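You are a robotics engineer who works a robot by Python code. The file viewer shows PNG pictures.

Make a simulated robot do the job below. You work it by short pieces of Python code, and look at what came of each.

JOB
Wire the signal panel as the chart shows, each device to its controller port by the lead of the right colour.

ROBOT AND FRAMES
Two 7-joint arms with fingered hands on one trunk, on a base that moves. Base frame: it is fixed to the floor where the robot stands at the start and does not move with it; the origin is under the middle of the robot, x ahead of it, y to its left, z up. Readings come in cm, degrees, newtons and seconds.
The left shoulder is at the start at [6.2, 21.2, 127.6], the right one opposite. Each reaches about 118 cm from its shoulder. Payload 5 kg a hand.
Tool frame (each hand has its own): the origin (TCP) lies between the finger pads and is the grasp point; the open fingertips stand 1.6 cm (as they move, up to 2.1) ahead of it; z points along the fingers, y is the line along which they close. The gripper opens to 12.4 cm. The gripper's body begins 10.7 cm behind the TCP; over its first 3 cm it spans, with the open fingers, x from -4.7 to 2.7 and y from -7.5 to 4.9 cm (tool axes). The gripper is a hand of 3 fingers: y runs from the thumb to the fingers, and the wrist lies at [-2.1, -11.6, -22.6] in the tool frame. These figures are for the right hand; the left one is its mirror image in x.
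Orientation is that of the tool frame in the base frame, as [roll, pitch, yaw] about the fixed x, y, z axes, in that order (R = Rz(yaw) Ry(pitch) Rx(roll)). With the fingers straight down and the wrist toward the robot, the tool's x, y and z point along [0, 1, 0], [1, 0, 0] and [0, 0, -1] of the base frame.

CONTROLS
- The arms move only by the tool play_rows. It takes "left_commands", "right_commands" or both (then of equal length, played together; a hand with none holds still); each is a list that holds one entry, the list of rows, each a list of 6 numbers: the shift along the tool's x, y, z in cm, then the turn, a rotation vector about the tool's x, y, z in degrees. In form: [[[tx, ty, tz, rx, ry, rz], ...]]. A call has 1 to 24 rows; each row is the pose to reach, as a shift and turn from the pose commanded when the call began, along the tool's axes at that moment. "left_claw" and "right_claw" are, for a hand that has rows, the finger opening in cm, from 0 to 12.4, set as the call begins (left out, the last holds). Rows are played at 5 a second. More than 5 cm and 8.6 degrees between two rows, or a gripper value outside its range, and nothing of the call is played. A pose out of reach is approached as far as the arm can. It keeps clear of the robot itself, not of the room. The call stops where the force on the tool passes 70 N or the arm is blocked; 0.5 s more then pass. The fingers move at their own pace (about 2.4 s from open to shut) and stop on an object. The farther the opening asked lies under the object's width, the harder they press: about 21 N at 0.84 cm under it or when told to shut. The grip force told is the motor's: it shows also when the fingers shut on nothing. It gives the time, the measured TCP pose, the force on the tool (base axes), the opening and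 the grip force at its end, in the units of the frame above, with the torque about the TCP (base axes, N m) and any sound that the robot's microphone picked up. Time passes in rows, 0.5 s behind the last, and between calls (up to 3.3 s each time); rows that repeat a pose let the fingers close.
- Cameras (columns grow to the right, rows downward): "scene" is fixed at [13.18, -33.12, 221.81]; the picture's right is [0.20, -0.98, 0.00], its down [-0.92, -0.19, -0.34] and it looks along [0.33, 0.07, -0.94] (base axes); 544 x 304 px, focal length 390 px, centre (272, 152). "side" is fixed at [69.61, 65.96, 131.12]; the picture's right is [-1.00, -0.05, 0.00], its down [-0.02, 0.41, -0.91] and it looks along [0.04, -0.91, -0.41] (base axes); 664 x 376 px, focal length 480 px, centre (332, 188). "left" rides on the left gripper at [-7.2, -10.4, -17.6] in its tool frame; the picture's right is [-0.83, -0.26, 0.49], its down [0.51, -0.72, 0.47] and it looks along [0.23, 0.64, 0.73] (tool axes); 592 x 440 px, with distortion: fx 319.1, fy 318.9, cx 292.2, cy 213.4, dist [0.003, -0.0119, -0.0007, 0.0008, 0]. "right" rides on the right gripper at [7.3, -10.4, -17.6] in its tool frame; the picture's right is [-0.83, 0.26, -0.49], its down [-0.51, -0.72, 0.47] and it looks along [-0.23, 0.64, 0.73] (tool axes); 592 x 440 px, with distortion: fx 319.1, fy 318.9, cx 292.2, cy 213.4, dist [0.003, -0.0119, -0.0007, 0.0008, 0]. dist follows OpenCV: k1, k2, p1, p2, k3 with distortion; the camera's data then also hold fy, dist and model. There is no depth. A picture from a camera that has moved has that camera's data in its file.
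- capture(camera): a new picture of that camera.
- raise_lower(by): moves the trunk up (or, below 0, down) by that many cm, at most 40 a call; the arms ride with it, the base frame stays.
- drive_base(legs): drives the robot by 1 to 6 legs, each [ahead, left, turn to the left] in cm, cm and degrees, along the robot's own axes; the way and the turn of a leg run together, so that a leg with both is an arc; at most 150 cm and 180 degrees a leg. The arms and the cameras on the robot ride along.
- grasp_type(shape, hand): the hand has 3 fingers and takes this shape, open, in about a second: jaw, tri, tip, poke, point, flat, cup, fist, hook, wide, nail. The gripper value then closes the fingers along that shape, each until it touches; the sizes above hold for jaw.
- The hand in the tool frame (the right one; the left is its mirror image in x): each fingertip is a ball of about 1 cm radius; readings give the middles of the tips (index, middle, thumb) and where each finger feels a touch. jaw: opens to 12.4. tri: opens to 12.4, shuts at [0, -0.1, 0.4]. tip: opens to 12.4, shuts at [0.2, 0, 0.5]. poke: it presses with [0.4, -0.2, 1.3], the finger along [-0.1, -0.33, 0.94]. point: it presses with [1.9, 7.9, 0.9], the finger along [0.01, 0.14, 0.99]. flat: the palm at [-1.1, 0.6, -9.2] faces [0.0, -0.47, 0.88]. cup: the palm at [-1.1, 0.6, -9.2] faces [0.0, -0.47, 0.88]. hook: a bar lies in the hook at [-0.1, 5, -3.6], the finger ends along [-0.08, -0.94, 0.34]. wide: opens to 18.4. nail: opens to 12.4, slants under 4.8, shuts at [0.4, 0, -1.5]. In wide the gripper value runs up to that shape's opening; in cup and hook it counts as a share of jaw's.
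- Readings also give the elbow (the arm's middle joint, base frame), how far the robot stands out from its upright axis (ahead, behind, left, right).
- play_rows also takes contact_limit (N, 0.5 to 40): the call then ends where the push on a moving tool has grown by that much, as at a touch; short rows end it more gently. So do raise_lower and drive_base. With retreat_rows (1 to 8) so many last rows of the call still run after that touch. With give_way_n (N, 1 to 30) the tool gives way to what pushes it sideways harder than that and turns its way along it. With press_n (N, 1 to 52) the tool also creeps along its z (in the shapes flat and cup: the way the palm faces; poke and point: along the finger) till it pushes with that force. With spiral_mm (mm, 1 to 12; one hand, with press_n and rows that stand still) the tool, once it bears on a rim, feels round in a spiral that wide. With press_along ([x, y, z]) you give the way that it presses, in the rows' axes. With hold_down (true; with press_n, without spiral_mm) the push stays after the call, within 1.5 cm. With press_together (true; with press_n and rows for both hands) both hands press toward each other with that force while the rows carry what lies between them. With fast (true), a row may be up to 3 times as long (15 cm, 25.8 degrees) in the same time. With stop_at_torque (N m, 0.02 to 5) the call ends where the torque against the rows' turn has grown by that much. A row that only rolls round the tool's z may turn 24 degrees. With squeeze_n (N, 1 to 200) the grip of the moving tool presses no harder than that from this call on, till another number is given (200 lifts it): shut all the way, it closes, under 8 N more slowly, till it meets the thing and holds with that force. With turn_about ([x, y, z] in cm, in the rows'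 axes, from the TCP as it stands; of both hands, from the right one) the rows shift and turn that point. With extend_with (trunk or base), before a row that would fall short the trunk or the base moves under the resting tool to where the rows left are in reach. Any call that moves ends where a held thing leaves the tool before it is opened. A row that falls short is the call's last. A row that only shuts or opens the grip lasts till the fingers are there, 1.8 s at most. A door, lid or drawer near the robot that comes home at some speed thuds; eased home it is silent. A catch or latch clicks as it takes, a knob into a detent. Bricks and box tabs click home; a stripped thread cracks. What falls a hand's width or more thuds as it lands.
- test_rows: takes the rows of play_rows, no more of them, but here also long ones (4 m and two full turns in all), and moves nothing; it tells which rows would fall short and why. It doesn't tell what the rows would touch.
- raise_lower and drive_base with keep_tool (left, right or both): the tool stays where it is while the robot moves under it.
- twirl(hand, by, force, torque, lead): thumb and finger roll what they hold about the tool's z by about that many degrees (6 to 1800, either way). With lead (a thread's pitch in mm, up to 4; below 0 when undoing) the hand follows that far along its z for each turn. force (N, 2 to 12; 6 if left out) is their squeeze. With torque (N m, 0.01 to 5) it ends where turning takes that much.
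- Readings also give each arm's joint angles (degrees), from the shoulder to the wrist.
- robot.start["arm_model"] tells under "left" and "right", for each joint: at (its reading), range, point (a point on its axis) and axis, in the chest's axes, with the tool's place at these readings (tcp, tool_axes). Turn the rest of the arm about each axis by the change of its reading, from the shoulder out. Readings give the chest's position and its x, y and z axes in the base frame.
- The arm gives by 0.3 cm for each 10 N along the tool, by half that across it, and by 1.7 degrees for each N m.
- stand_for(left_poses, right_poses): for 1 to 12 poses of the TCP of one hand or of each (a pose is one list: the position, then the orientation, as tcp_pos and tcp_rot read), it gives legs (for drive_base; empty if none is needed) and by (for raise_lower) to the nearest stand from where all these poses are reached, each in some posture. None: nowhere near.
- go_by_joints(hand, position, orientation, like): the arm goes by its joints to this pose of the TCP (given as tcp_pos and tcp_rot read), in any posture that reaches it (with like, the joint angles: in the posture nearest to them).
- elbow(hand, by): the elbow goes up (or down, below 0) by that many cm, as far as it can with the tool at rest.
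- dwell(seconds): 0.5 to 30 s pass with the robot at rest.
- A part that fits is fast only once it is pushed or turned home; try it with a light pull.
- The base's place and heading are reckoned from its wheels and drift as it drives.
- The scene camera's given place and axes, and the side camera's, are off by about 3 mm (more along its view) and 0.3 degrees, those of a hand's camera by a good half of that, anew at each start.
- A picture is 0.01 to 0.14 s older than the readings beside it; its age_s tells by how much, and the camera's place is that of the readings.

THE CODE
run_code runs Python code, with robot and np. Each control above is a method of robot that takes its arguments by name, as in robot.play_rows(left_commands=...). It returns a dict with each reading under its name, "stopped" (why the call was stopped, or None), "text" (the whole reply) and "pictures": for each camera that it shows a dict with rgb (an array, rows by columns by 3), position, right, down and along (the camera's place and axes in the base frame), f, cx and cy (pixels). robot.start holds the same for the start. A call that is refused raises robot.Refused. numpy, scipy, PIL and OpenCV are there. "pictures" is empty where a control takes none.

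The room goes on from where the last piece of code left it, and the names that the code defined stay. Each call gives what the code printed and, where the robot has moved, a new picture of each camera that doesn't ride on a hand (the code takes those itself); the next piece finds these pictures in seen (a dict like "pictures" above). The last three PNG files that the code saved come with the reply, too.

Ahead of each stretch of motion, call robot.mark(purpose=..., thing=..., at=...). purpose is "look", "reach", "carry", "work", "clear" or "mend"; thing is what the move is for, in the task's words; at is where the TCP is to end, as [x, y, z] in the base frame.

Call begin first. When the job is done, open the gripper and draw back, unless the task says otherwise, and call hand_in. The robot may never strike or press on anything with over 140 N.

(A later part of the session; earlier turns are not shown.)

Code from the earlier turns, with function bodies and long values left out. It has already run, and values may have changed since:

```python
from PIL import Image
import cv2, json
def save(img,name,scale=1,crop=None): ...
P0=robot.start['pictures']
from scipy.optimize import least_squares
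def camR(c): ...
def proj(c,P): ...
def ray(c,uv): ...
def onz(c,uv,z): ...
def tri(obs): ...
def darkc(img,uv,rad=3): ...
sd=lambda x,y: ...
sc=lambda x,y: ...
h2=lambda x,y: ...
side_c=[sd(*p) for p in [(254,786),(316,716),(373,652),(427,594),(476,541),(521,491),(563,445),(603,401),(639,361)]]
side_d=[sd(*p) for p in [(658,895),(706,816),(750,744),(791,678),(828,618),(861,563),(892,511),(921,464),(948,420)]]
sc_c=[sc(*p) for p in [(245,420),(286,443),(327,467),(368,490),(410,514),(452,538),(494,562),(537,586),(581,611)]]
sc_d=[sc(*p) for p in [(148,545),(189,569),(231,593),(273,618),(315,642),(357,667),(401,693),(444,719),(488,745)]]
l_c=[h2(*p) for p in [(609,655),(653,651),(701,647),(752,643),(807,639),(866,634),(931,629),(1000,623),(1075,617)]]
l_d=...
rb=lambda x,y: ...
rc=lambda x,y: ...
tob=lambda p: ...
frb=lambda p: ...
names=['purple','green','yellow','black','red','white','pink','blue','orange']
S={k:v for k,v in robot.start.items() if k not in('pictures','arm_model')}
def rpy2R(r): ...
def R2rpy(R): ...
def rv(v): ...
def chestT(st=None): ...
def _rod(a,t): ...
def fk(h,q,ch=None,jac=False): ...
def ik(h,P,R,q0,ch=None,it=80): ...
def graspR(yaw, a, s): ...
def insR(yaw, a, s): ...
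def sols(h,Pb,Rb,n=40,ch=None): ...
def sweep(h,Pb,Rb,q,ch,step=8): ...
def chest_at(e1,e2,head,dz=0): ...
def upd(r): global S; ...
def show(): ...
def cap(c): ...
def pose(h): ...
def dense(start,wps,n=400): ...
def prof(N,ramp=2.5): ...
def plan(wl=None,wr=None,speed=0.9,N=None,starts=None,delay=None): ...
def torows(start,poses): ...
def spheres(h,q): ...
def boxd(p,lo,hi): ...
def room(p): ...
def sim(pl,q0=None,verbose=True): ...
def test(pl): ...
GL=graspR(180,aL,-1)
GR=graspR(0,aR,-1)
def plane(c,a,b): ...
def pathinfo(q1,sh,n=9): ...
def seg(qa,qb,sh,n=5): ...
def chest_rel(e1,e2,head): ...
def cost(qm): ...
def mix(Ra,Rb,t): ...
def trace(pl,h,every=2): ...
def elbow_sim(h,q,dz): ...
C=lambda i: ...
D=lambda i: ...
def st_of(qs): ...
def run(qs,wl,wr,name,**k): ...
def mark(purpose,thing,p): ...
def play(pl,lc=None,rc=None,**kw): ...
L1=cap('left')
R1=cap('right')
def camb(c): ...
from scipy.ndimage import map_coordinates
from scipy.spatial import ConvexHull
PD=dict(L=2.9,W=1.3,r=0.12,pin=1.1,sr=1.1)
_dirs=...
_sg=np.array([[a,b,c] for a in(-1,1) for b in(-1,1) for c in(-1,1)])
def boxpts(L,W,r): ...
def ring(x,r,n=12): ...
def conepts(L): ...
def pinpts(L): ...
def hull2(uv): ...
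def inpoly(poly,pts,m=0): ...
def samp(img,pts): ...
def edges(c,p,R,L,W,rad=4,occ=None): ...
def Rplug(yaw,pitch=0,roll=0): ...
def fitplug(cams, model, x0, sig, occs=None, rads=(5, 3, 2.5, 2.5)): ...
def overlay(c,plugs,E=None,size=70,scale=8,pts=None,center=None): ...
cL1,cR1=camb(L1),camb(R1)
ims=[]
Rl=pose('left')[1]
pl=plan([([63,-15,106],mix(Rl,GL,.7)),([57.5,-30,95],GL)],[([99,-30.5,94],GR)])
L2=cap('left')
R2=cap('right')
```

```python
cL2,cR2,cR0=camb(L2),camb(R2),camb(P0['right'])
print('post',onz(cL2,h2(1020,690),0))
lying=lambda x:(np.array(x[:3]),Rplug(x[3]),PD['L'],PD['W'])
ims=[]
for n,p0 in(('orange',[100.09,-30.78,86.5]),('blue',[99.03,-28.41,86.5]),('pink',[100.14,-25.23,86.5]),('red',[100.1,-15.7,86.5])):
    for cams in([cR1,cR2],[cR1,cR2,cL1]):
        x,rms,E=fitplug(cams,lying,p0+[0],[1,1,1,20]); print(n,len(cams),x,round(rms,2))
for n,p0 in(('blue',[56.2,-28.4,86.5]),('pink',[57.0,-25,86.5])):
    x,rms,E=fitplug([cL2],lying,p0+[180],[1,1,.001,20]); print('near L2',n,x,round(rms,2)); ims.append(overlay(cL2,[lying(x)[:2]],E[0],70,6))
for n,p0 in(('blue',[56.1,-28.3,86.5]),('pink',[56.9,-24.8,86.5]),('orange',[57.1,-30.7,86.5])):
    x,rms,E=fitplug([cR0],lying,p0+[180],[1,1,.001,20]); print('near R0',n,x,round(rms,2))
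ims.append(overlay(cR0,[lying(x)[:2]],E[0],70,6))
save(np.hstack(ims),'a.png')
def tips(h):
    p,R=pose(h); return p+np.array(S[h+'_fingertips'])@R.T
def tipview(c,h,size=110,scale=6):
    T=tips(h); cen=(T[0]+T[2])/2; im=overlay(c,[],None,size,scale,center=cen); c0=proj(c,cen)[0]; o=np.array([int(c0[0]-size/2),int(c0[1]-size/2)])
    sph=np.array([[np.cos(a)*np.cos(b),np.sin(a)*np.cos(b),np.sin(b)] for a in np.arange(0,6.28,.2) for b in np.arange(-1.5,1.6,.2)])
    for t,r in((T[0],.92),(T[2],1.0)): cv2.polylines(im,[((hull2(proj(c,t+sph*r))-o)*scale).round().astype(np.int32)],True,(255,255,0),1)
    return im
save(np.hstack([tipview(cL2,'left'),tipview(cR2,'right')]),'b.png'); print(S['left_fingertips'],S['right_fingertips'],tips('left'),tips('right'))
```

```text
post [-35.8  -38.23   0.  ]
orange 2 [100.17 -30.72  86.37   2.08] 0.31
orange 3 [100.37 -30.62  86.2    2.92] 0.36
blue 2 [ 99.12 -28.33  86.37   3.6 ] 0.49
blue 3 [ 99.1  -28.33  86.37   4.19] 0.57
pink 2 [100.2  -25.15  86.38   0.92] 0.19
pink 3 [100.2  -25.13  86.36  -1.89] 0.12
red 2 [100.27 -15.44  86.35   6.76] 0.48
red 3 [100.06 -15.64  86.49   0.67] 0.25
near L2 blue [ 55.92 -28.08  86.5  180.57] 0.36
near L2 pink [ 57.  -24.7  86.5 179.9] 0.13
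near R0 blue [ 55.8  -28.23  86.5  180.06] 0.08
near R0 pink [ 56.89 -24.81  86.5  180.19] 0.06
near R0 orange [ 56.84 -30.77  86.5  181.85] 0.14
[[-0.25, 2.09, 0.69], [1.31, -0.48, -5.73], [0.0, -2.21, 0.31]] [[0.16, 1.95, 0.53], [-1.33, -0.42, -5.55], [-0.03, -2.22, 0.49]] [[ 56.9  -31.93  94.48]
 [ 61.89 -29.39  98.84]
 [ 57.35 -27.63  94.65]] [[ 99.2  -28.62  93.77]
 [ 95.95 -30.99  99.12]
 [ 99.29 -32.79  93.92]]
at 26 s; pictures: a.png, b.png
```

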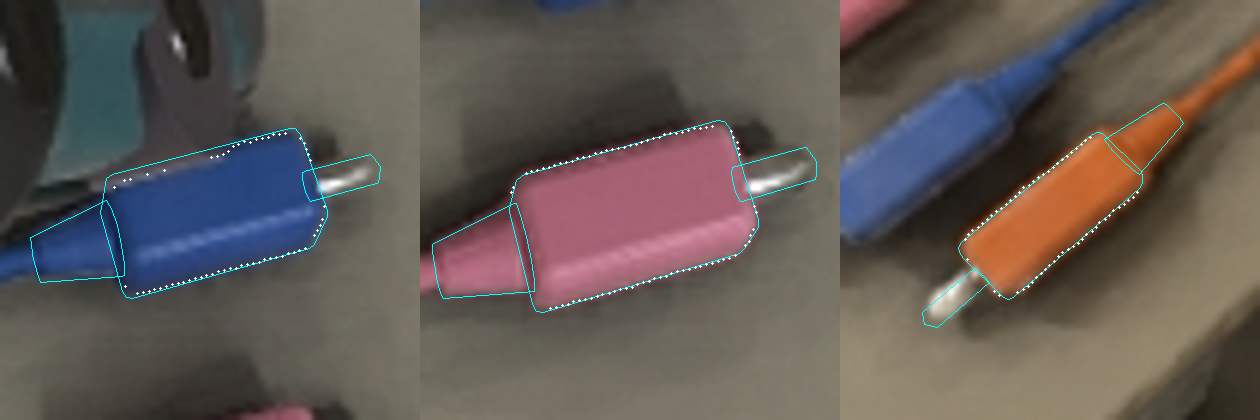

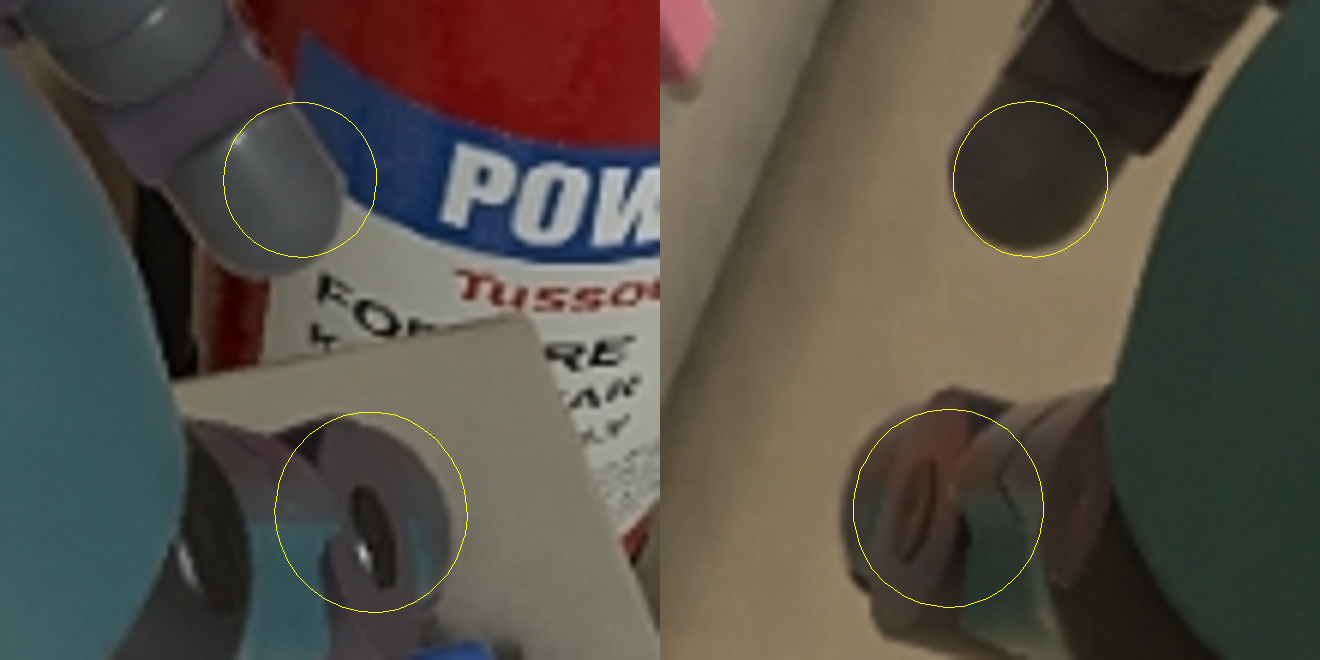

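```python
def corr(c,d,st=None):
    # d: shift (3) and turn (3, deg) in the camera's own axes; st: planar drift of that stand
    Rc=camR(c).T; o=dict(c); pos=np.asarray(c['position'])+Rc@d[:3]; Rc=Rc@rv(d[3:6])
    if st is not None:
        Rz=rv([0,0,st[2]]); c0=np.array([75.,0,0]); pos=c0+Rz@(pos-c0)+[st[0],st[1],0]; Rc=Rz@Rc
    o.update(position=pos,right=Rc[:,0],down=Rc[:,1],along=Rc[:,2]); return o
def sock(pn,key):
    row,i=key; y=np.radians(pn[3]); a=np.array([np.cos(y),np.sin(y),0]); b=np.array([-np.sin(y),np.cos(y),0])
    return np.array(pn[:3])+a*(pn[5]/2 if row=='c' else -pn[5]/2)+b*(5-i)*pn[4]
VIEWS=[]  # (name, stand, cam, {key:uv}, sigma)
def plugobs(c,p0,yaw):
    x,rms,E=fitplug([c],lying,list(p0)+[yaw],[1,1,.001,10]); return proj(c,x[:3])[0],rms,len(E[0][0])
pn0=np.array([66.7,21.9,90.05,0,3.77,12.4])
def sockobs(c,keys,pn=None,rad=None):
    o={}
    for k in keys:
        P=sock(pn0 if pn is None else pn,k); u=proj(c,P)[0]; s=c['f']/np.linalg.norm(P-c['position'])
        o[k]=darkc(c['rgb'],u,rad or max(2,0.45*s))
    return o
allk=[(r_,i) for r_ in'cd' for i in range(1,10)]
cS,cC,cL0=camb(P0['side']),camb(P0['scene']),camb(P0['left'])
VIEWS.append(('side',0,cS,{k:darkc(cS['rgb'],u,2) for k,u in zip(allk,side_c+side_d)},0.3))
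sc2=camb(seen['scene'])
VIEWS.append(('scene',0,cC,{k:darkc(cC['rgb'],u,1.5) for k,u in zip(allk,sc_c+sc_d) if k not in[('c',2)]},0.3))
VIEWS.append(('left',0,cL0,{k:darkc(cL0['rgb'],u,3) for k,u in zip(allk,l_c+l_d) if k not in[('d',2),('d',8),('d',9)]},0.3))
VIEWS.append(('left',1,cL1,sockobs(cL1,[('c',3),('c',4),('c',8),('c',9)]),0.3))
FAR=dict(purple=[101.35,-0.89],green=[98.87,-4.68],yellow=[98.74,-8.02],black=[101.3,-12.45],red=[100.1,-15.7],white=[100,-19.04],pink=[100.14,-25.2],blue=[99.03,-28.41],orange=[100.09,-30.78])
NEAR=dict(purple=[58.5,-0.9],green=[56.1,-4.6],yellow=[55.8,-8.2],black=[58.3,-11.7],red=[56.8,-14.8],white=[57,-19.05],pink=[56.95,-24.75],blue=[55.85,-28.15],orange=[56.9,-30.7])
def addplugs(name,st,c,far,near,sig=0.4):
    o={}
    for e,lst,T,yaw in(('F',far,FAR,0),('N',near,NEAR,180)):
        for n in lst:
            u,rms,k=plugobs(c,T[n]+[86.45],yaw)
            if rms<0.3: o[(e,n)]=u
            else: print('skip',name,e,n,round(rms,2))
    VIEWS.append((name,st,c,o,sig))
col=['green','yellow','red','pink','blue','orange']
addplugs('left',1,cL1,col,[]); addplugs('right',1,cR1,['red','pink','blue','orange'],[]); addplugs('right',1,cR2,['red','pink','blue','orange'],[])
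addplugs('right',0,cR0,col,['pink','blue','orange']); addplugs('left',1,cL2,[],['pink']); addplugs('scene',0,cC,col,col,0.5); addplugs('side',0,cS,['pink'],['green','yellow','pink'],0.5)
TIPOBS=[]
def ba(verbose=True):
    global CAL,PN,PLUG,ZP,DR
    pk=sorted({k for v in VIEWS for k in v[3] if k[0] in'FN'}); cn=['left','right','side','scene']
    p0=np.array([(FAR if k[0]=='F' else NEAR)[k[1]] for k in pk]).ravel()
    x0=np.r_[np.zeros(24),np.zeros(3),pn0,86.45,p0,np.zeros(6*len(VIEWS))]; nb=34+len(p0)
    sg=np.r_[[.17]*12,[.3,.3,.5,.3,.3,.3]*2,[1,1,.7],[5]*7,[5]*len(p0),[.02,.02,.02,.04,.04,.04]*len(VIEWS)]
    def res(x):
        o=[(x-x0)/sg]; P={k:np.r_[x[34+2*i:36+2*i],x[33]] for i,k in enumerate(pk)}
        for j,(n,st,c,ob,s) in enumerate(VIEWS):
            if not ob: continue
            i=cn.index(n); cc=corr(c,x[6*i:6*i+6]+x[nb+6*j:nb+6*j+6],x[24:27] if st==0 else None)
            o.append(((proj(cc,[P[k] if k in P else sock(x[27:33],k) for k in ob])-np.array(list(ob.values())))/s).ravel())
        for n,c,P3,uv,s in TIPOBS:
            i=cn.index(n); o.append((proj(corr(c,x[6*i:6*i+6]),P3)[0]-uv)/s)
        return np.concatenate(o)
    s=least_squares(res,x0,loss='soft_l1',f_scale=2); x=s.x; sd_=np.sqrt(np.diag(np.linalg.inv(s.jac.T@s.jac)))
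    CAL={n:x[6*i:6*i+6] for i,n in enumerate(cn)}; DR=x[24:27]; PN=x[27:33]; ZP=x[33]; PLUG={k:x[34+2*i:36+2*i] for i,k in enumerate(pk)}
    if verbose: print('rms',np.sqrt(np.mean(s.fun[len(x):]**2)).round(2),CAL,'drift',DR,'\npanel',PN.round(3).tolist(),sd_[27:33],'zplug',ZP.round(2),sd_[33].round(2))
ba(); print(PLUG)
def cal(n,c): return corr(camb(c),CAL[n],DR if n in('side','scene') else None)
def look(n): return cal(n,cap(n))
save(np.hstack([tipview(cal('left',L2),'left'),tipview(cal('right',R2),'right')]),'b.png')
```

```text
Traceback (most recent call last):
  File "code31", line 25, in <module>
    VIEWS.append(('scene',0,cC,{k:darkc(cC['rgb'],u,1.5) for k,u in zip(allk,sc_c+sc_d) if k not in[('c',2)]},0.3))
                                  ~~~~~^^^^^^^^^^^^^^^^^
  File "code3", line 38, in darkc
    p=g[ys,xs]; m=((xs+.5-u)**2+(ys+.5-v)**2)<=rad*rad
      ~^^^^^^^
IndexError: arrays used as indices must be of integer (or boolean) type
at 26 s; pictures: none, as the robot has not moved
```

```python
def darkc(img,uv,rad=3):
    g=img.astype(float).mean(2); u,v=uv; n=int(np.ceil(rad))
    for it in range(5):
        x0,y0=int(round(u-.5)),int(round(v-.5))
        ys,xs=np.mgrid[y0-n-1:y0+n+2,x0-n-1:x0+n+2]
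        ys=np.clip(ys,0,g.shape[0]-1); xs=np.clip(xs,0,g.shape[1]-1)
        p=g[ys,xs]; m=((xs+.5-u)**2+(ys+.5-v)**2)<=rad*rad
        hi=np.percentile(p[m],85); lo=p[m].min()
        w=np.clip(lo+0.7*(hi-lo)-p,0,None)*m+1e-9*m
        u,v=(w*(xs+.5)).sum()/w.sum(),(w*(ys+.5)).sum()/w.sum()
    return np.array([u,v])
VIEWS.append(('scene',0,cC,{k:darkc(cC['rgb'],u,1.5) for k,u in zip(allk,sc_c+sc_d) if k not in[('c',2)]},0.3))
VIEWS.append(('left',0,cL0,{k:darkc(cL0['rgb'],u,3) for k,u in zip(allk,l_c+l_d) if k not in[('d',2),('d',8),('d',9)]},0.3))
VIEWS.append(('left',1,cL1,sockobs(cL1,[('c',3),('c',4),('c',8),('c',9)]),0.3))
FAR=dict(purple=[101.35,-0.89],green=[98.87,-4.68],yellow=[98.74,-8.02],black=[101.3,-12.45],red=[100.1,-15.7],white=[100,-19.04],pink=[100.14,-25.2],blue=[99.03,-28.41],orange=[100.09,-30.78])
NEAR=dict(purple=[58.5,-0.9],green=[56.1,-4.6],yellow=[55.8,-8.2],black=[58.3,-11.7],red=[56.8,-14.8],white=[57,-19.05],pink=[56.95,-24.75],blue=[55.85,-28.15],orange=[56.9,-30.7])
def addplugs(name,st,c,far,near,sig=0.4):
    o={}
    for e,lst,T,yaw in(('F',far,FAR,0),('N',near,NEAR,180)):
        for n in lst:
            try: u,rms,k=plugobs(c,T[n]+[86.45],yaw)
            except Exception as ex: rms=9
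            if rms<0.3: o[(e,n)]=u
            else: print('skip',name,e,n,round(rms,2))
    VIEWS.append((name,st,c,o,sig))
col=['green','yellow','red','pink','blue','orange']
addplugs('left',1,cL1,col,[]); addplugs('right',1,cR1,['red','pink','blue','orange'],[]); addplugs('right',1,cR2,['red','pink','blue','orange'],[])
addplugs('right',0,cR0,col,['pink','blue','orange']); addplugs('left',1,cL2,[],['pink']); addplugs('scene',0,cC,col,col,0.5); addplugs('side',0,cS,['pink'],['green','yellow','pink'],0.5)
TIPOBS=[]
def ba(verbose=True):
    global CAL,PN,PLUG,ZP,DR
    pk=sorted({k for v in VIEWS for k in v[3] if k[0] in'FN'}); cn=['left','right','side','scene']
    p0=np.array([(FAR if k[0]=='F' else NEAR)[k[1]] for k in pk]).ravel()
    x0=np.r_[np.zeros(24),np.zeros(3),pn0,86.45,p0,np.zeros(6*len(VIEWS))]; nb=34+len(p0)
    sg=np.r_[[.17]*12,[.3,.3,.5,.3,.3,.3]*2,[1,1,.7],[5]*7,[5]*len(p0),[.02,.02,.02,.04,.04,.04]*len(VIEWS)]
    def res(x):
        o=[(x-x0)/sg]; P={k:np.r_[x[34+2*i:36+2*i],x[33]] for i,k in enumerate(pk)}
        for j,(n,st,c,ob,s) in enumerate(VIEWS):
            if not ob: continue
            i=cn.index(n); cc=corr(c,x[6*i:6*i+6]+x[nb+6*j:nb+6*j+6],x[24:27] if st==0 else None)
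            o.append(((proj(cc,[P[k] if k in P else sock(x[27:33],k) for k in ob])-np.array(list(ob.values())))/s).ravel())
        for n,c,P3,uv,s in TIPOBS:
            i=cn.index(n); o.append((proj(corr(c,x[6*i:6*i+6]),P3)[0]-uv)/s)
        return np.concatenate(o)
    s=least_squares(res,x0,loss='soft_l1',f_scale=2); x=s.x; sd_=np.sqrt(np.diag(np.linalg.inv(s.jac.T@s.jac)))
    CAL={n:x[6*i:6*i+6] for i,n in enumerate(cn)}; DR=x[24:27]; PN=x[27:33]; ZP=x[33]; PLUG={k:x[34+2*i:36+2*i] for i,k in enumerate(pk)}
    if verbose: print('rms',np.sqrt(np.mean(s.fun[len(x):]**2)).round(2),CAL,'drift',DR,'\npanel',PN.round(3).tolist(),sd_[27:33],'zplug',ZP.round(2),sd_[33].round(2))
ba(); print(PLUG)
def cal(n,c): return corr(camb(c),CAL[n],DR if n in('side','scene') else None)
def look(n): return cal(n,cap(n))
save(np.hstack([tipview(cal('left',L2),'left'),tipview(cal('right',R2),'right')]),'b.png')
```

```text
skip left F red 0.31
skip left F blue 0.41
skip right F red 0.51
skip right F blue 0.49
skip right F orange 0.35
skip right F red 0.64
skip right F pink 0.56
skip right F blue 0.59
skip scene F blue 0.41
skip scene N red 0.33
skip side N pink 0.48
rms 0.64 {'left': array([ 0.13, -0.09,  0.08,  0.12,  0.  , -0.02]), 'right': array([-0.02, -0.  ,  0.14,  0.04, -0.1 , -0.  ]), 'side': array([-0.18,  0.17, -0.21, -0.01, -0.07, -0.16]), 'scene': array([-0.08, -0.02, -0.13,  0.11, -0.1 ,  0.  ])} drift [-0.07 -0.22 -0.18] 
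panel [66.908, 21.702, 89.796, -0.247, 3.796, 12.493] [0.1  0.14 0.15 0.15 0.01 0.04] zplug 86.41 0.14
{('F', 'blue'): array([ 98.94, -28.37]), ('F', 'green'): array([99.  , -4.83]), ('F', 'orange'): array([100.  , -30.72]), ('F', 'pink'): array([100.08, -25.22]), ('F', 'red'): array([100.02, -15.78]), ('F', 'yellow'): array([98.86, -8.05]), ('N', 'blue'): array([ 55.67, -28.34]), ('N', 'green'): array([55.9 , -4.44]), ('N', 'orange'): array([ 56.71, -30.83]), ('N', 'pink'): array([ 56.78, -24.86]), ('N', 'yellow'): array([55.73, -8.16])}
at 26 s; pictures: b.png
```

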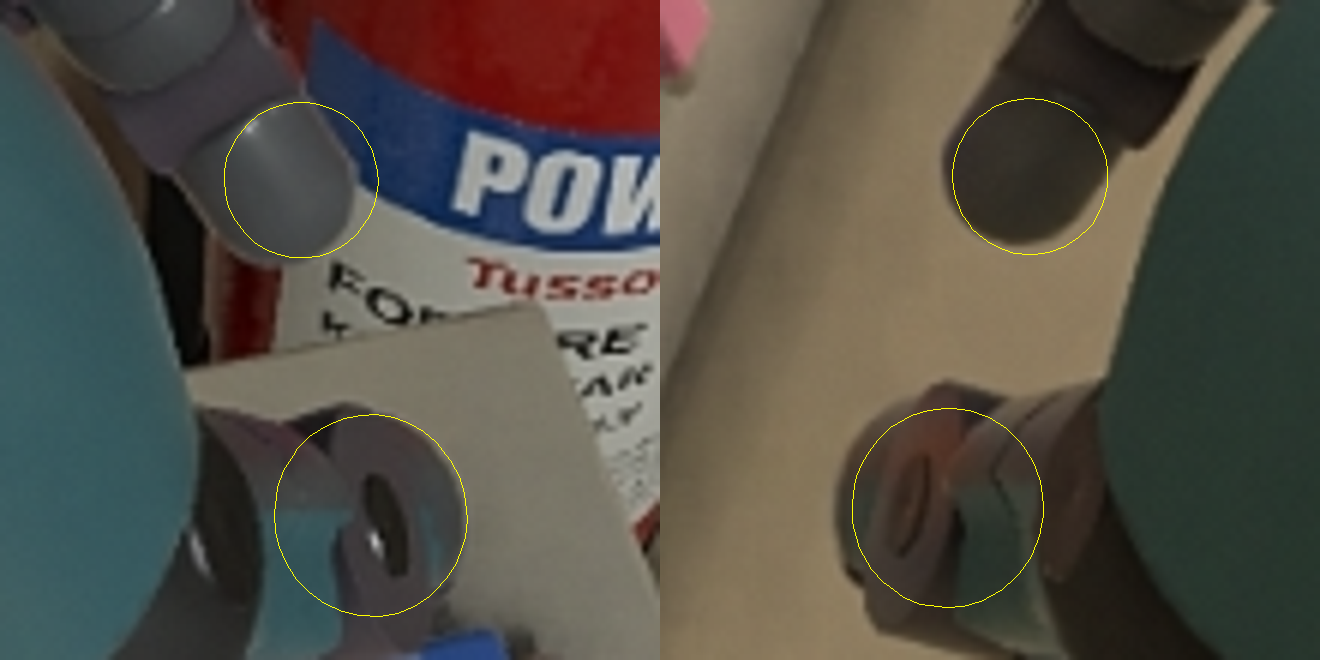

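```python
TI={'left':np.array([-0.15,1.95,0.52]),'right':np.array([0.15,1.95,0.52])}; TT=np.array([0,-2.2,0.48])
pL=np.array([57.0,-29.58,87.85])-GL@TT; pR=np.array([99.8,-29.6,87.82])-GR@TI['right']
mark('reach','orange lead, both plugs',pL)
pl=plan([(pL+[0,0,1.5],GL),(pL,GL)],[(pR+[0,0,1.5],GR),(pR,GR)],N=7); sim(pl)
for h in pl: pl[h]+=[pl[h][-1]]
r=play(pl); show(); print(tips('left'),tips('right')); print(r['text'])
cl_,cr_=look('left'),look('right')
save(np.hstack([tipview(cl_,'left'),tipview(cr_,'right')]),'b.png')
```

```text
rows 7 {('right', 'wall'): (5.9, 'fore', 0), ('right', 'ext'): (4.4, 'fore', 6), 'arms': (4.7, 'hand', 'fore', 2)}
  left [ 87. -11. -74.  52. 103. -70. -23.] elbow [ 50.  18. 108.]
  right [ 96.  38. -81.  39. -42.  49.  45.] elbow [ 42. -38. 116.]
left tcp [ 57.48 -31.84  88.51] q [ 92. -10. -83.  52. 113. -66. -25.] elbow [ 51.  18. 111.] wrist [ 72. -20. 106.] F [-0.1   1.14  3.5 ] w 1.89 g 0.2
right tcp [ 99.45 -31.5   88.71] q [ 96.  38. -81.  40. -42.  49.  45.] elbow [ 42. -38. 116.] wrist [ 85. -43. 106.] F [-0.68 -1.63 11.5 ] w 2.0 g 0.0
[[ 56.9  -33.94  88.08]
 [ 61.83 -31.34  92.46]
 [ 57.1  -29.66  88.32]] [[ 99.67 -29.45  88.08]
 [ 96.43 -31.94  93.55]
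 [ 99.82 -33.72  88.38]]
time_s: 28.2
left_tcp_pos: [43.04, -49.66, 88.51]
left_tcp_rot: [-179.9, 34.9, -19.7]
left_wrist_force: [0.3, 1.1, 3.5]
left_torque: [0.08, -0.02, 0.01]
left_gripper_width: 1.89
left_finger_force: 0.2
left_shape: tip
left_fingertips: [[-0.25, 2.09, 0.69], [1.31, -0.48, -5.73], [-0.19, -2.19, 0.37]]
left_touch: [-, -, [0.43, -1.71, 1.06]]
left_joint angles: [92.2, -10.0, -82.9, 52.3, 113.2, -65.5, -24.6]
left_elbow: [54.34, -0.41, 110.85]
right_tcp_pos: [82.57, -63.76, 88.71]
right_tcp_rot: [179.7, 45.5, 159.7]
right_wrist_force: [-1.2, -1.3, 11.5]
right_torque: [0.18, -0.1, -0.02]
right_gripper_width: 2.0
right_finger_force: 0.0
right_shape: tip
right_fingertips: [[0.3, 2.05, 0.6], [-1.33, -0.42, -5.55], [-0.03, -2.22, 0.49]]
right_touch: [[0.68, 2.4, 1.18], -, -]
right_joint angles: [95.8, 37.9, -80.6, 40.0, -42.2, 49.4, 44.9]
right_elbow: [26.25, -50.45, 115.62]
left joints allow a turn about the tool's z of: [30.0, -70.0]
right joints allow a turn about the tool's z of: [50.0, -130.0]
trunk travel left (down, up): [-46.6, 9.7]
robot x, y, heading: [5.23, 11.03, -24.1]
stands out: [103.4, 26.0, 28.9, 60.7]
chest position: [9.05, 9.48, 128.36]
chest axes: [[0.8359, -0.371, -0.4044], [0.4055, 0.9141, -0.0005], [0.3699, -0.1636, 0.9146]]
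at 28 s; pictures: scene, side, b.png
```

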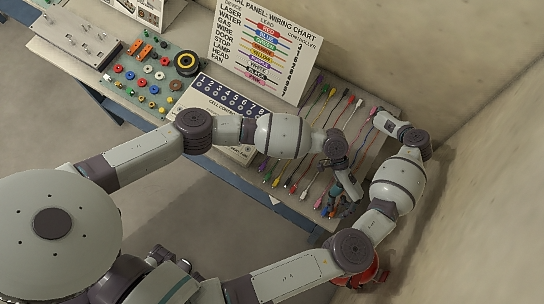

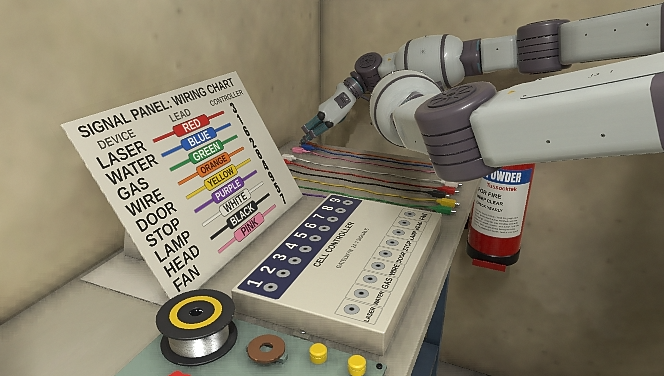

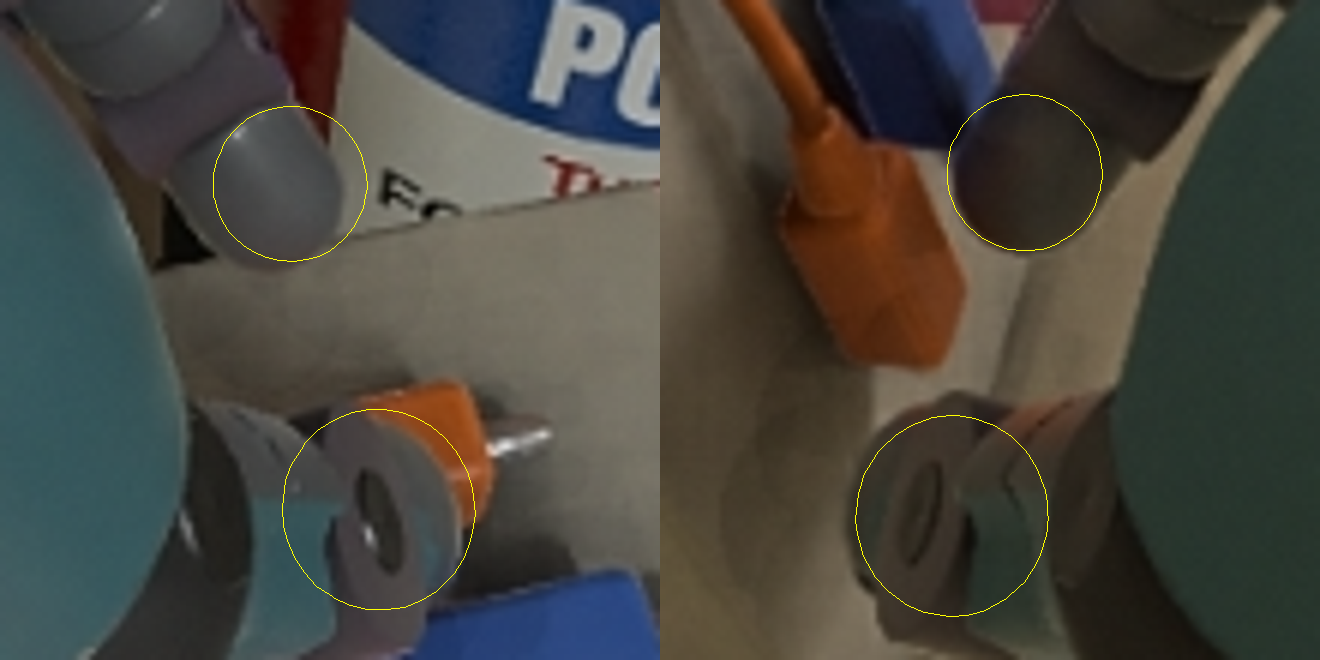

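```python
def play(pl,lc=None,rc=None,st=None,**kw):
    N=len(next(iter(pl.values()))); st={h:(st or {}).get(h) or pose(h) for h in pl}; nch=-(-N//24); sz=-(-N//nch)
    for a in range(0,N,sz):
        args={h+'_commands':[torows(st[h],pl[h][a:a+sz])] for h in pl}
        if a==0:
            if lc is not None: args['left_claw']=lc
            if rc is not None: args['right_claw']=rc
        for h in('left','right'): S.pop(h+'_touch',None)
        r=upd(robot.play_rows(**args,**kw))
        extra=[l for l in r['text'].split('\n') if 'joints allow' not in l and not any(l.startswith(k) for k in ('time_s','left_','right_','trunk travel','robot x','stands out','chest '))]
        if r['stopped'] or extra: print('NOTE',r['stopped'],extra)
        if r['stopped']: break
        st={h:pl[h][min(a+sz,N)-1] for h in pl}
    return r
def touch():
    for l in S['text'].split('\n'):
        if '_touch' in l or 'fingertips' in l or 'torque' in l: print('  ',l)
mark('work','orange lead, eased away from the blue one',pL+[0,-1.3,0])
zl,zr=88.40,88.57
offs=[(-0.1,1),(-0.4,1),(-0.8,1),(-1.15,1),(-1.3,1)]
pl={'left':[(np.array([pL[0],pL[1]+o-0.0,zl]),GL) for o,_ in offs],'right':[(np.array([pR[0],pR[1]+o*1.08,zr]),GR) for o,_ in offs]}
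r=play(pl,st={'left':(pL,GL),'right':(pR,GR)}); show(); touch()
cl_,cr_=look('left'),look('right')
save(np.hstack([tipview(cl_,'left',130,5),tipview(cr_,'right',130,5)]),'b.png')
```

```text
left tcp [ 57.5  -33.16  88.48] q [ 93. -12. -84.  49. 114. -65. -26.] elbow [ 51.  17. 111.] wrist [ 72. -21. 106.] F [0.79 1.04 4.  ] w 2.16 g 0.1
right tcp [ 99.48 -32.89  88.59] q [ 96.  38. -80.  38. -42.  51.  44.] elbow [ 42. -38. 116.] wrist [ 85. -44. 106.] F [-0.51  0.24  0.9 ] w 2.12 g 0.1
   left_torque: [0.09, 0.0, -0.02]
   left_fingertips: [[-0.25, 2.09, 0.69], [1.31, -0.48, -5.73], [0.01, -2.32, 0.27]]
   left_touch: [-, -, [0.46, -1.88, 0.98]]
   right_torque: [0.05, -0.02, -0.01]
   right_fingertips: [[0.22, 2.19, 0.6], [-1.33, -0.42, -5.55], [-0.03, -2.22, 0.49]]
   right_touch: [[0.54, 1.69, 1.01], -, -]
at 30 s; pictures: scene, side, b.png
```

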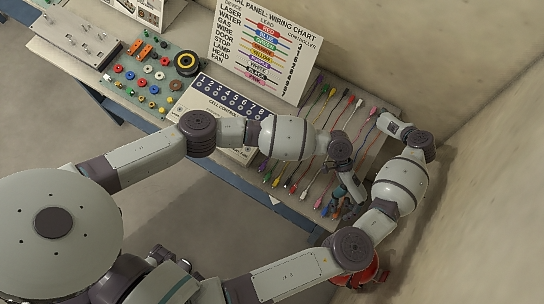

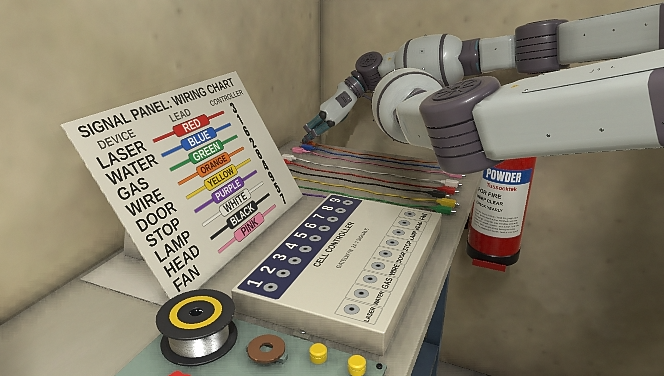

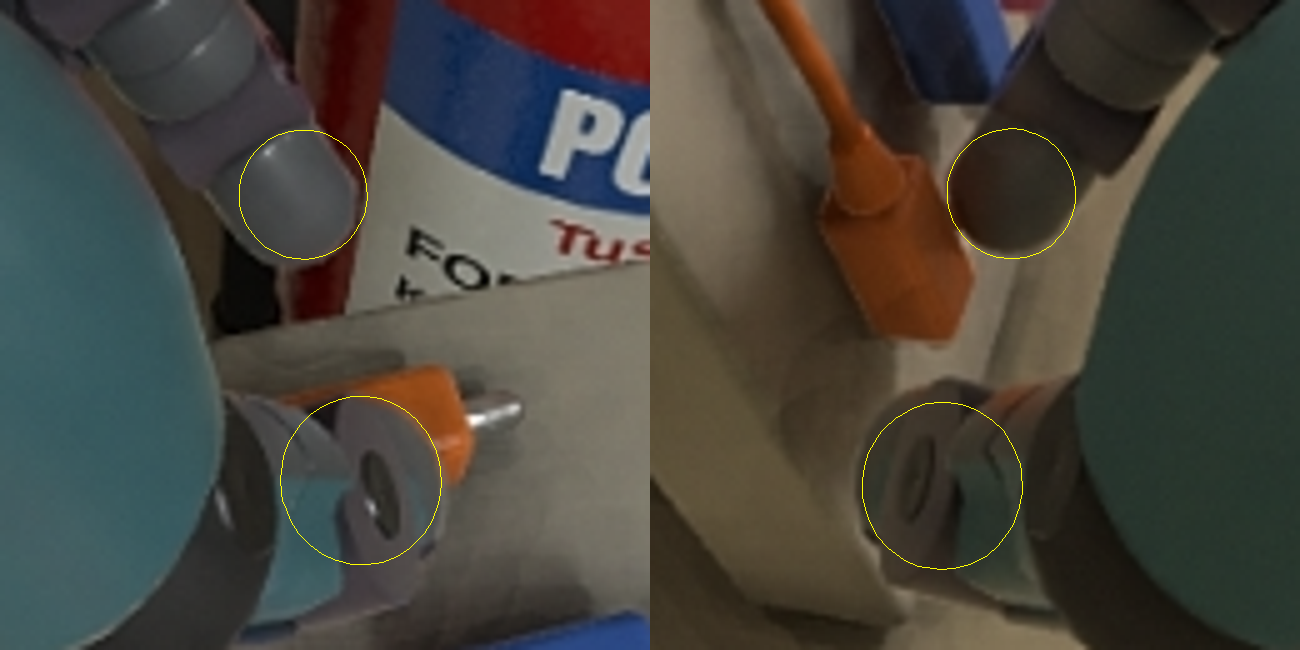

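```python
SPH=np.array([[np.cos(a)*np.cos(b),np.sin(a)*np.cos(b),np.sin(b)] for a in np.arange(0,6.28,.4) for b in np.arange(-1.4,1.5,.4)])
def occl(c,h,w=None):
    p,R=pose(h); w=S[h+'_gripper_width'] if w is None else w; dy=(w-2.2)/2
    t=TT-[0,dy,0]; i=TI[h]+[0,dy,0]
    f=lambda L_:hull2(proj(c,np.vstack([p+R@a+SPH*r for a,r in L_])))
    return [f([(t,1.1),(t+[0,-1.0,-2],1.3),(t+[0,-2,-5],1.4)]),f([(i,0.92),(i+[0,1.0,-2.5],1.05)])]
xs={};ims=[]
for h,c,x0 in(('left',cl_,[56.75,-32.1,86.65,181]),('right',cr_,[100.05,-32.0,86.65,0])):
    oc=occl(c,h); x,rms,E=fitplug([c],lying,x0,[1,1,.001 if h=='left' else 0.3,20],{0:oc}); print(h,x,rms); xs[h]=x
    im=overlay(c,[lying(x)[:2]],E[0],80,7); ims.append(im)
x,rms,E=fitplug([cr_],lying,[99,-28.4,86.6,0],[1,1,.5,20],{0:occl(cr_,'right')}); print('blue far',x,rms)
x,rms,E=fitplug([cr_,cal('right',R1),cal('right',R2)],lying,[100.1,-25.2,86.6,0],[1,1,.5,20]); print('pink far',x,rms)
save(np.hstack(ims),'a.png'); save(cr_['rgb'],'b.png',2); save(cl_['rgb'],'c.png',2)
```

```text
left [ 56.94 -31.61  86.65 201.12] 0.049193171868697615
right [ 99.97 -31.68  86.55   0.16] 0.19840763636735884
blue far [ 98.83 -28.17  86.47  -0.09] 0.18525948858396646
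pink far [ 99.92 -25.28  86.5   -1.  ] 0.39449793940276834
at 30 s; pictures: a.png, b.png, c.png
```

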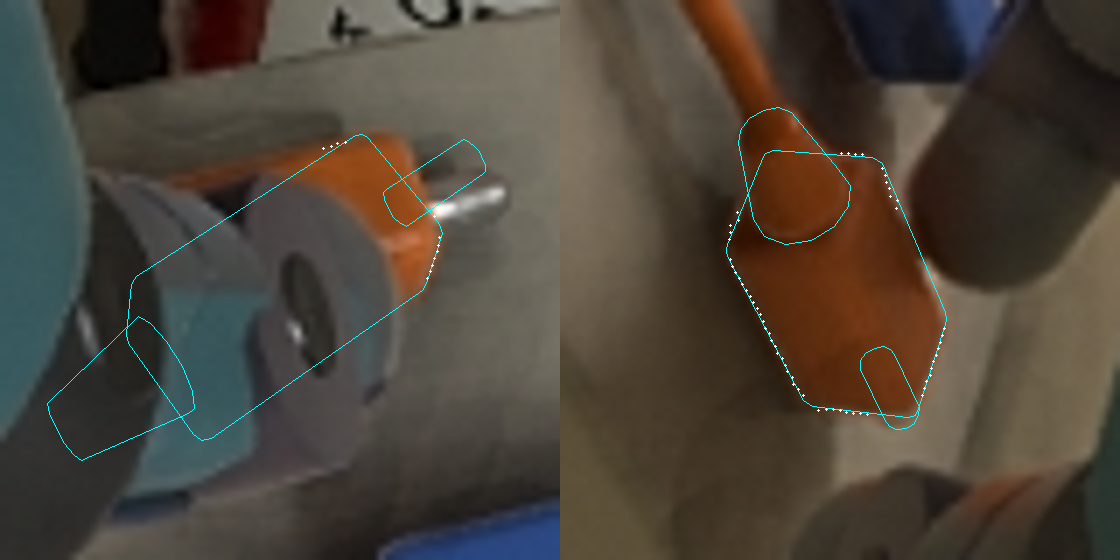

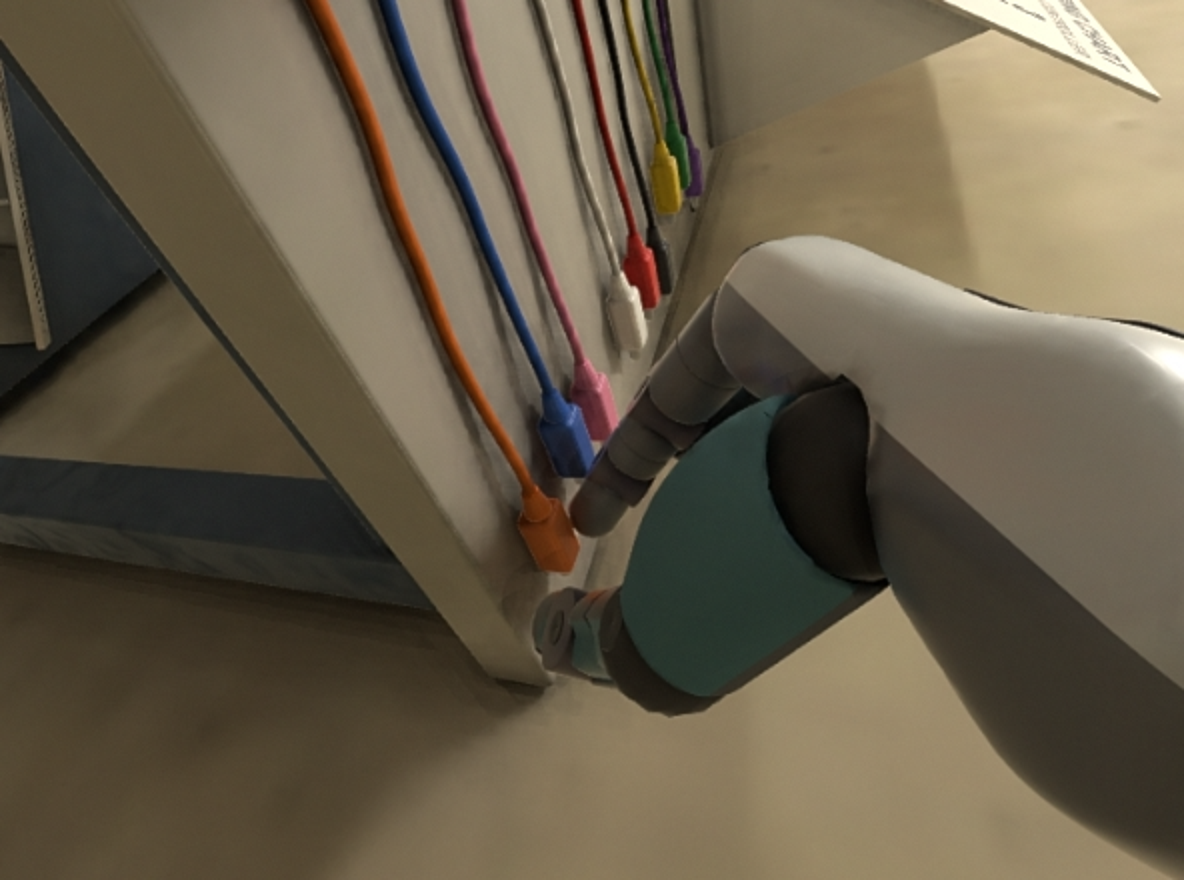

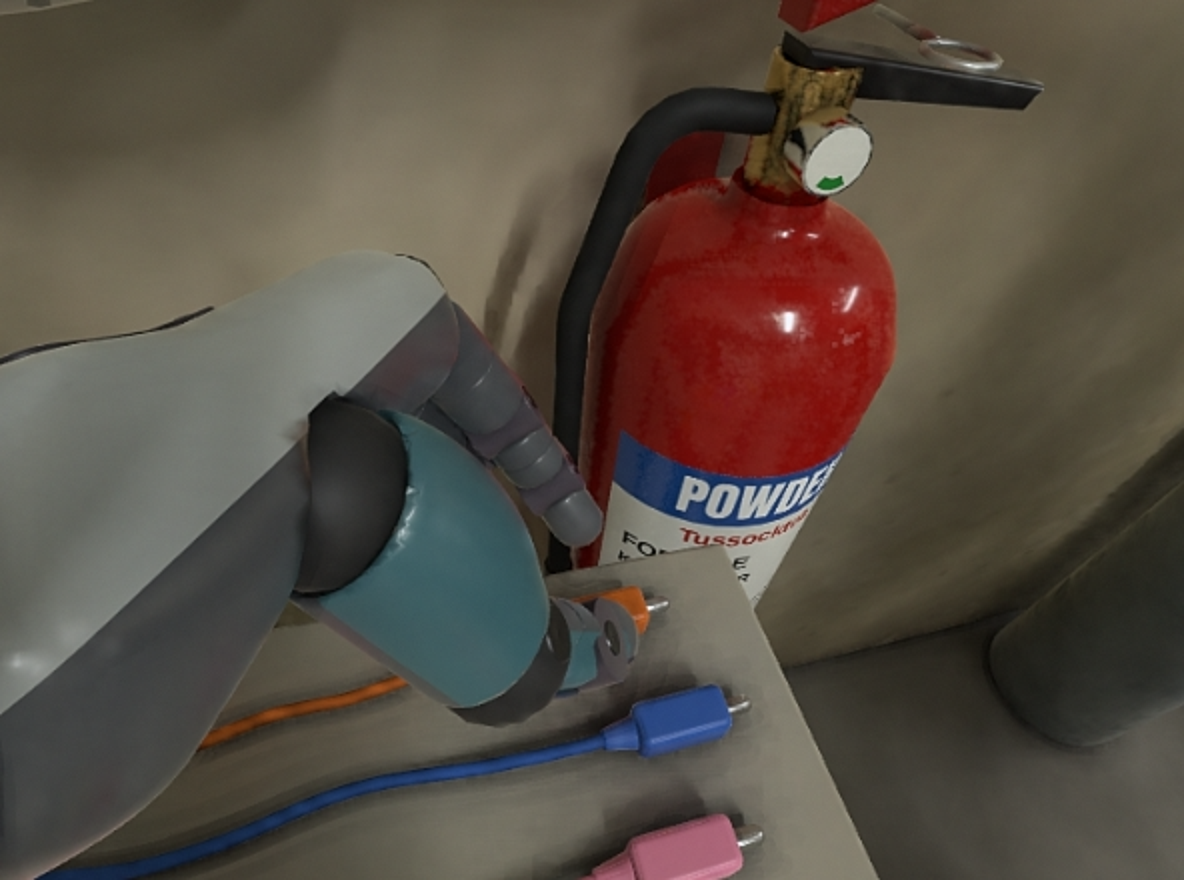

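```python
o=np.array([int(proj(cl_,xs['left'][:3])[0][0]-40),int(proj(cl_,xs['left'][:3])[0][1]-40)])
tp=onz(cl_,o+np.array([512,193])/7,86.6); bs=onz(cl_,o+np.array([435,215])/7,86.6); print(tp,bs)
print(onz(cl_,o+np.array([400,132])/7,87.2),onz(cl_,o+np.array([180,182])/7,87.2))
x,rms,E=fitplug([cl_],lying,[55.7,-28.3,86.6,180],[1,1,.001,20]); print('blue near',x,rms)
x,rms,E=fitplug([cl_,cal('left',L2)],lying,[56.8,-24.8,86.6,180],[1,1,.5,20]); print('pink near',x,rms)
```

```text
[ 54.4  -32.03  86.6 ] [ 55.24 -31.98  86.6 ]
[ 55.48 -32.63  87.2 ] [ 57.75 -32.59  87.2 ]
blue near [ 55.49 -28.23  86.6  179.95] 0.24746707904546383
pink near [ 56.76 -24.8   86.78 182.75] 0.660546760645411
at 30 s; pictures: none, as the robot has not moved
```

```python
MID={h:(TI[h]+TT)/2 for h in TI}
cmdL,cmdR=pl['left'][-1],pl['right'][-1]
gL=np.array([56.9,-32.15,87.02])-GL@MID['left']; gR=np.array([99.77,-32.02,87.02])-GR@MID['right']
print(cmdL[0],gL,cmdR[0],gR)
mark('reach','orange lead, both plugs',gL)
def seq(c,g,R): 
    c=c[0]; return [(np.array([c[0],c[1]+0.25*(g[1]-c[1]),c[2]+0.2]),R),(np.array([g[0],g[1]-0.1,c[2]+0.1]),R),(np.array([g[0],g[1],c[2]-0.3]),R),(g+[0,0,.3],R),(g,R),(g,R)]
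pl={'left':seq(cmdL,gL,GL),'right':seq(cmdR,gR,GR)}
r=play(pl,st={'left':cmdL,'right':cmdR}); show(); touch()
cl_,cr_=look('left'),look('right')
save(np.hstack([tipview(cl_,'left',130,5),tipview(cr_,'right',130,5)]),'b.png')
```

```text
[ 57.28 -33.08  88.4 ] [ 57.25 -32.27  87.39] [ 99.54 -32.95  88.57] [ 99.47 -31.9   87.43]
left tcp [ 57.37 -32.49  87.74] q [ 92. -11. -84.  51. 114. -65. -26.] elbow [ 51.  17. 111.] wrist [ 72. -21. 105.] F [ 1.15 -0.22  2.9 ] w 2.05 g 0.0
right tcp [ 99.35 -31.93  87.62] q [ 95.  37. -80.  38. -42.  50.  44.] elbow [ 42. -38. 115.] wrist [ 85. -44. 105.] F [-0.82 -2.43  9.5 ] w 2.1 g 0.1
   left_torque: [0.06, -0.02, -0.02]
   left_fingertips: [[-0.25, 2.09, 0.69], [1.31, -0.48, -5.73], [-0.1, -2.09, 0.31]]
   left_touch: [-, -, [0.62, -2.26, 1.48]]
   right_torque: [0.29, -0.01, -0.01]
   right_fingertips: [[0.16, 2.0, 0.58], [-1.33, -0.42, -5.55], [-0.03, -2.22, 0.49]]
   right_touch: [[0.91, 3.44, -0.58], -, -]
at 31 s; pictures: scene, side, b.png
```

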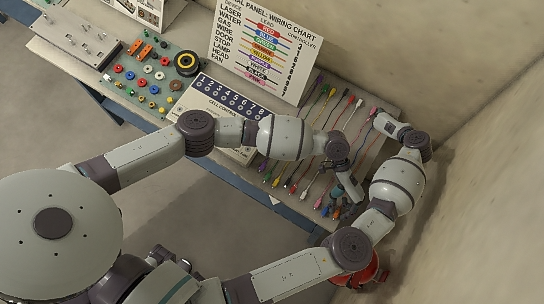

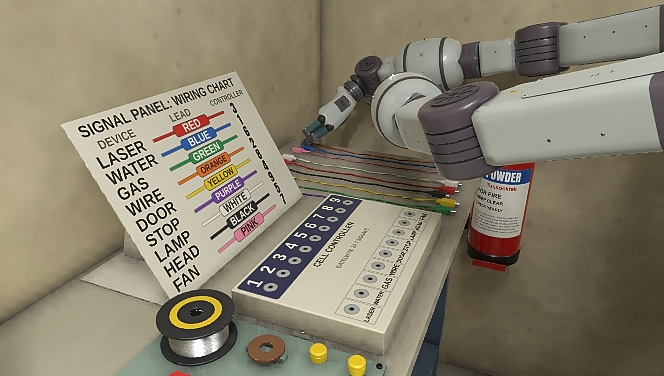

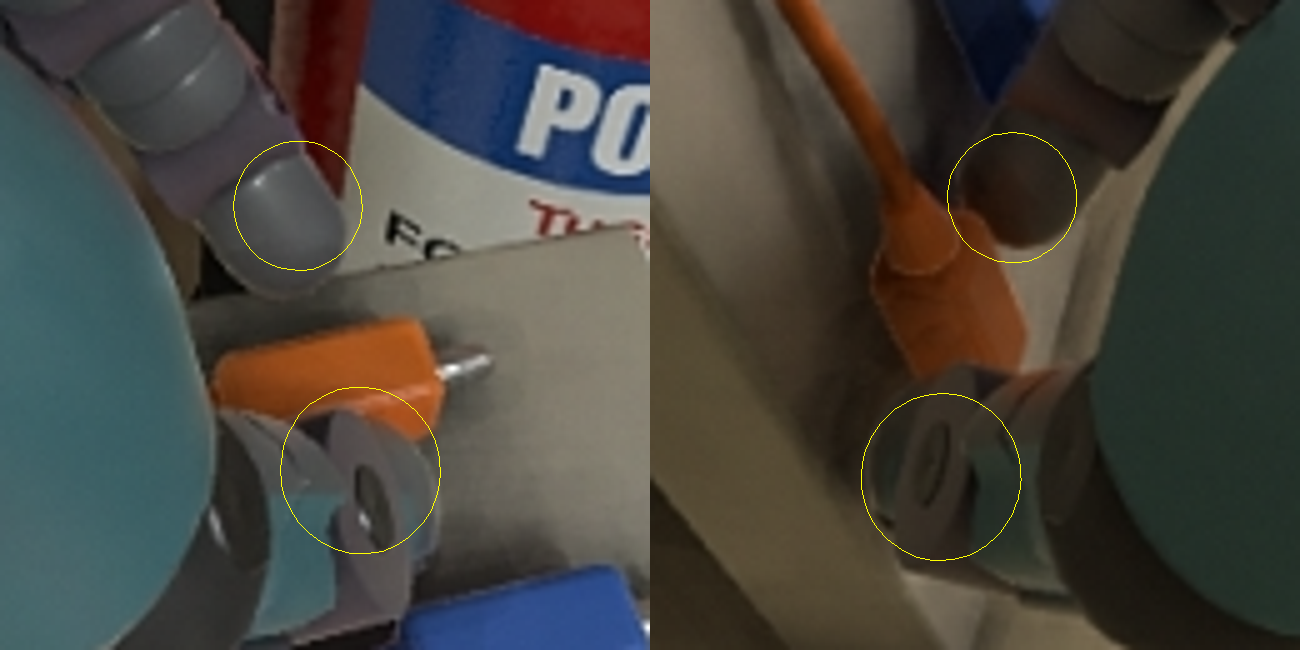

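```python
mark('reach','orange lead, both plugs',gL)
pl={'left':[(gL+[0,0.1,0],GL)]*5,'right':[(gR+[0,0,0.2],GR)]*5}
r=play(pl,lc=0,rc=0,st={'left':(gL,GL),'right':(gR,GR)}); show(); touch()
cl_,cr_=look('left'),look('right')
save(np.hstack([tipview(cl_,'left',110,6),tipview(cr_,'right',110,6)]),'b.png')
```

```text
left tcp [ 57.45 -32.36  87.64] q [ 92. -11. -84.  51. 114. -65. -26.] elbow [ 51.  18. 111.] wrist [ 72. -21. 105.] F [0.47 0.17 2.7 ] w 0.8 g 21.2
right tcp [ 99.51 -31.64  87.69] q [ 95.  37. -80.  39. -42.  50.  44.] elbow [ 42. -38. 115.] wrist [ 85. -43. 105.] F [-0.44  0.9   3.  ] w 1.12 g 21.2
   left_torque: [0.08, 0.02, 0.01]
   left_fingertips: [[-0.26, 1.11, 0.41], [1.25, -0.47, -6.65], [-0.15, -1.57, 0.31]]
   left_touch: [[-0.32, 0.52, 0.51], -, [-0.06, -1.06, 0.53]]
   right_torque: [0.07, -0.05, 0.01]
   right_fingertips: [[0.28, 1.33, 0.44], [-1.31, -0.38, -6.61], [-0.01, -1.4, 0.31]]
   right_touch: [[0.25, 0.84, 0.67], -, [-0.02, -0.66, 0.31]]
at 33 s; pictures: scene, side, b.png
```

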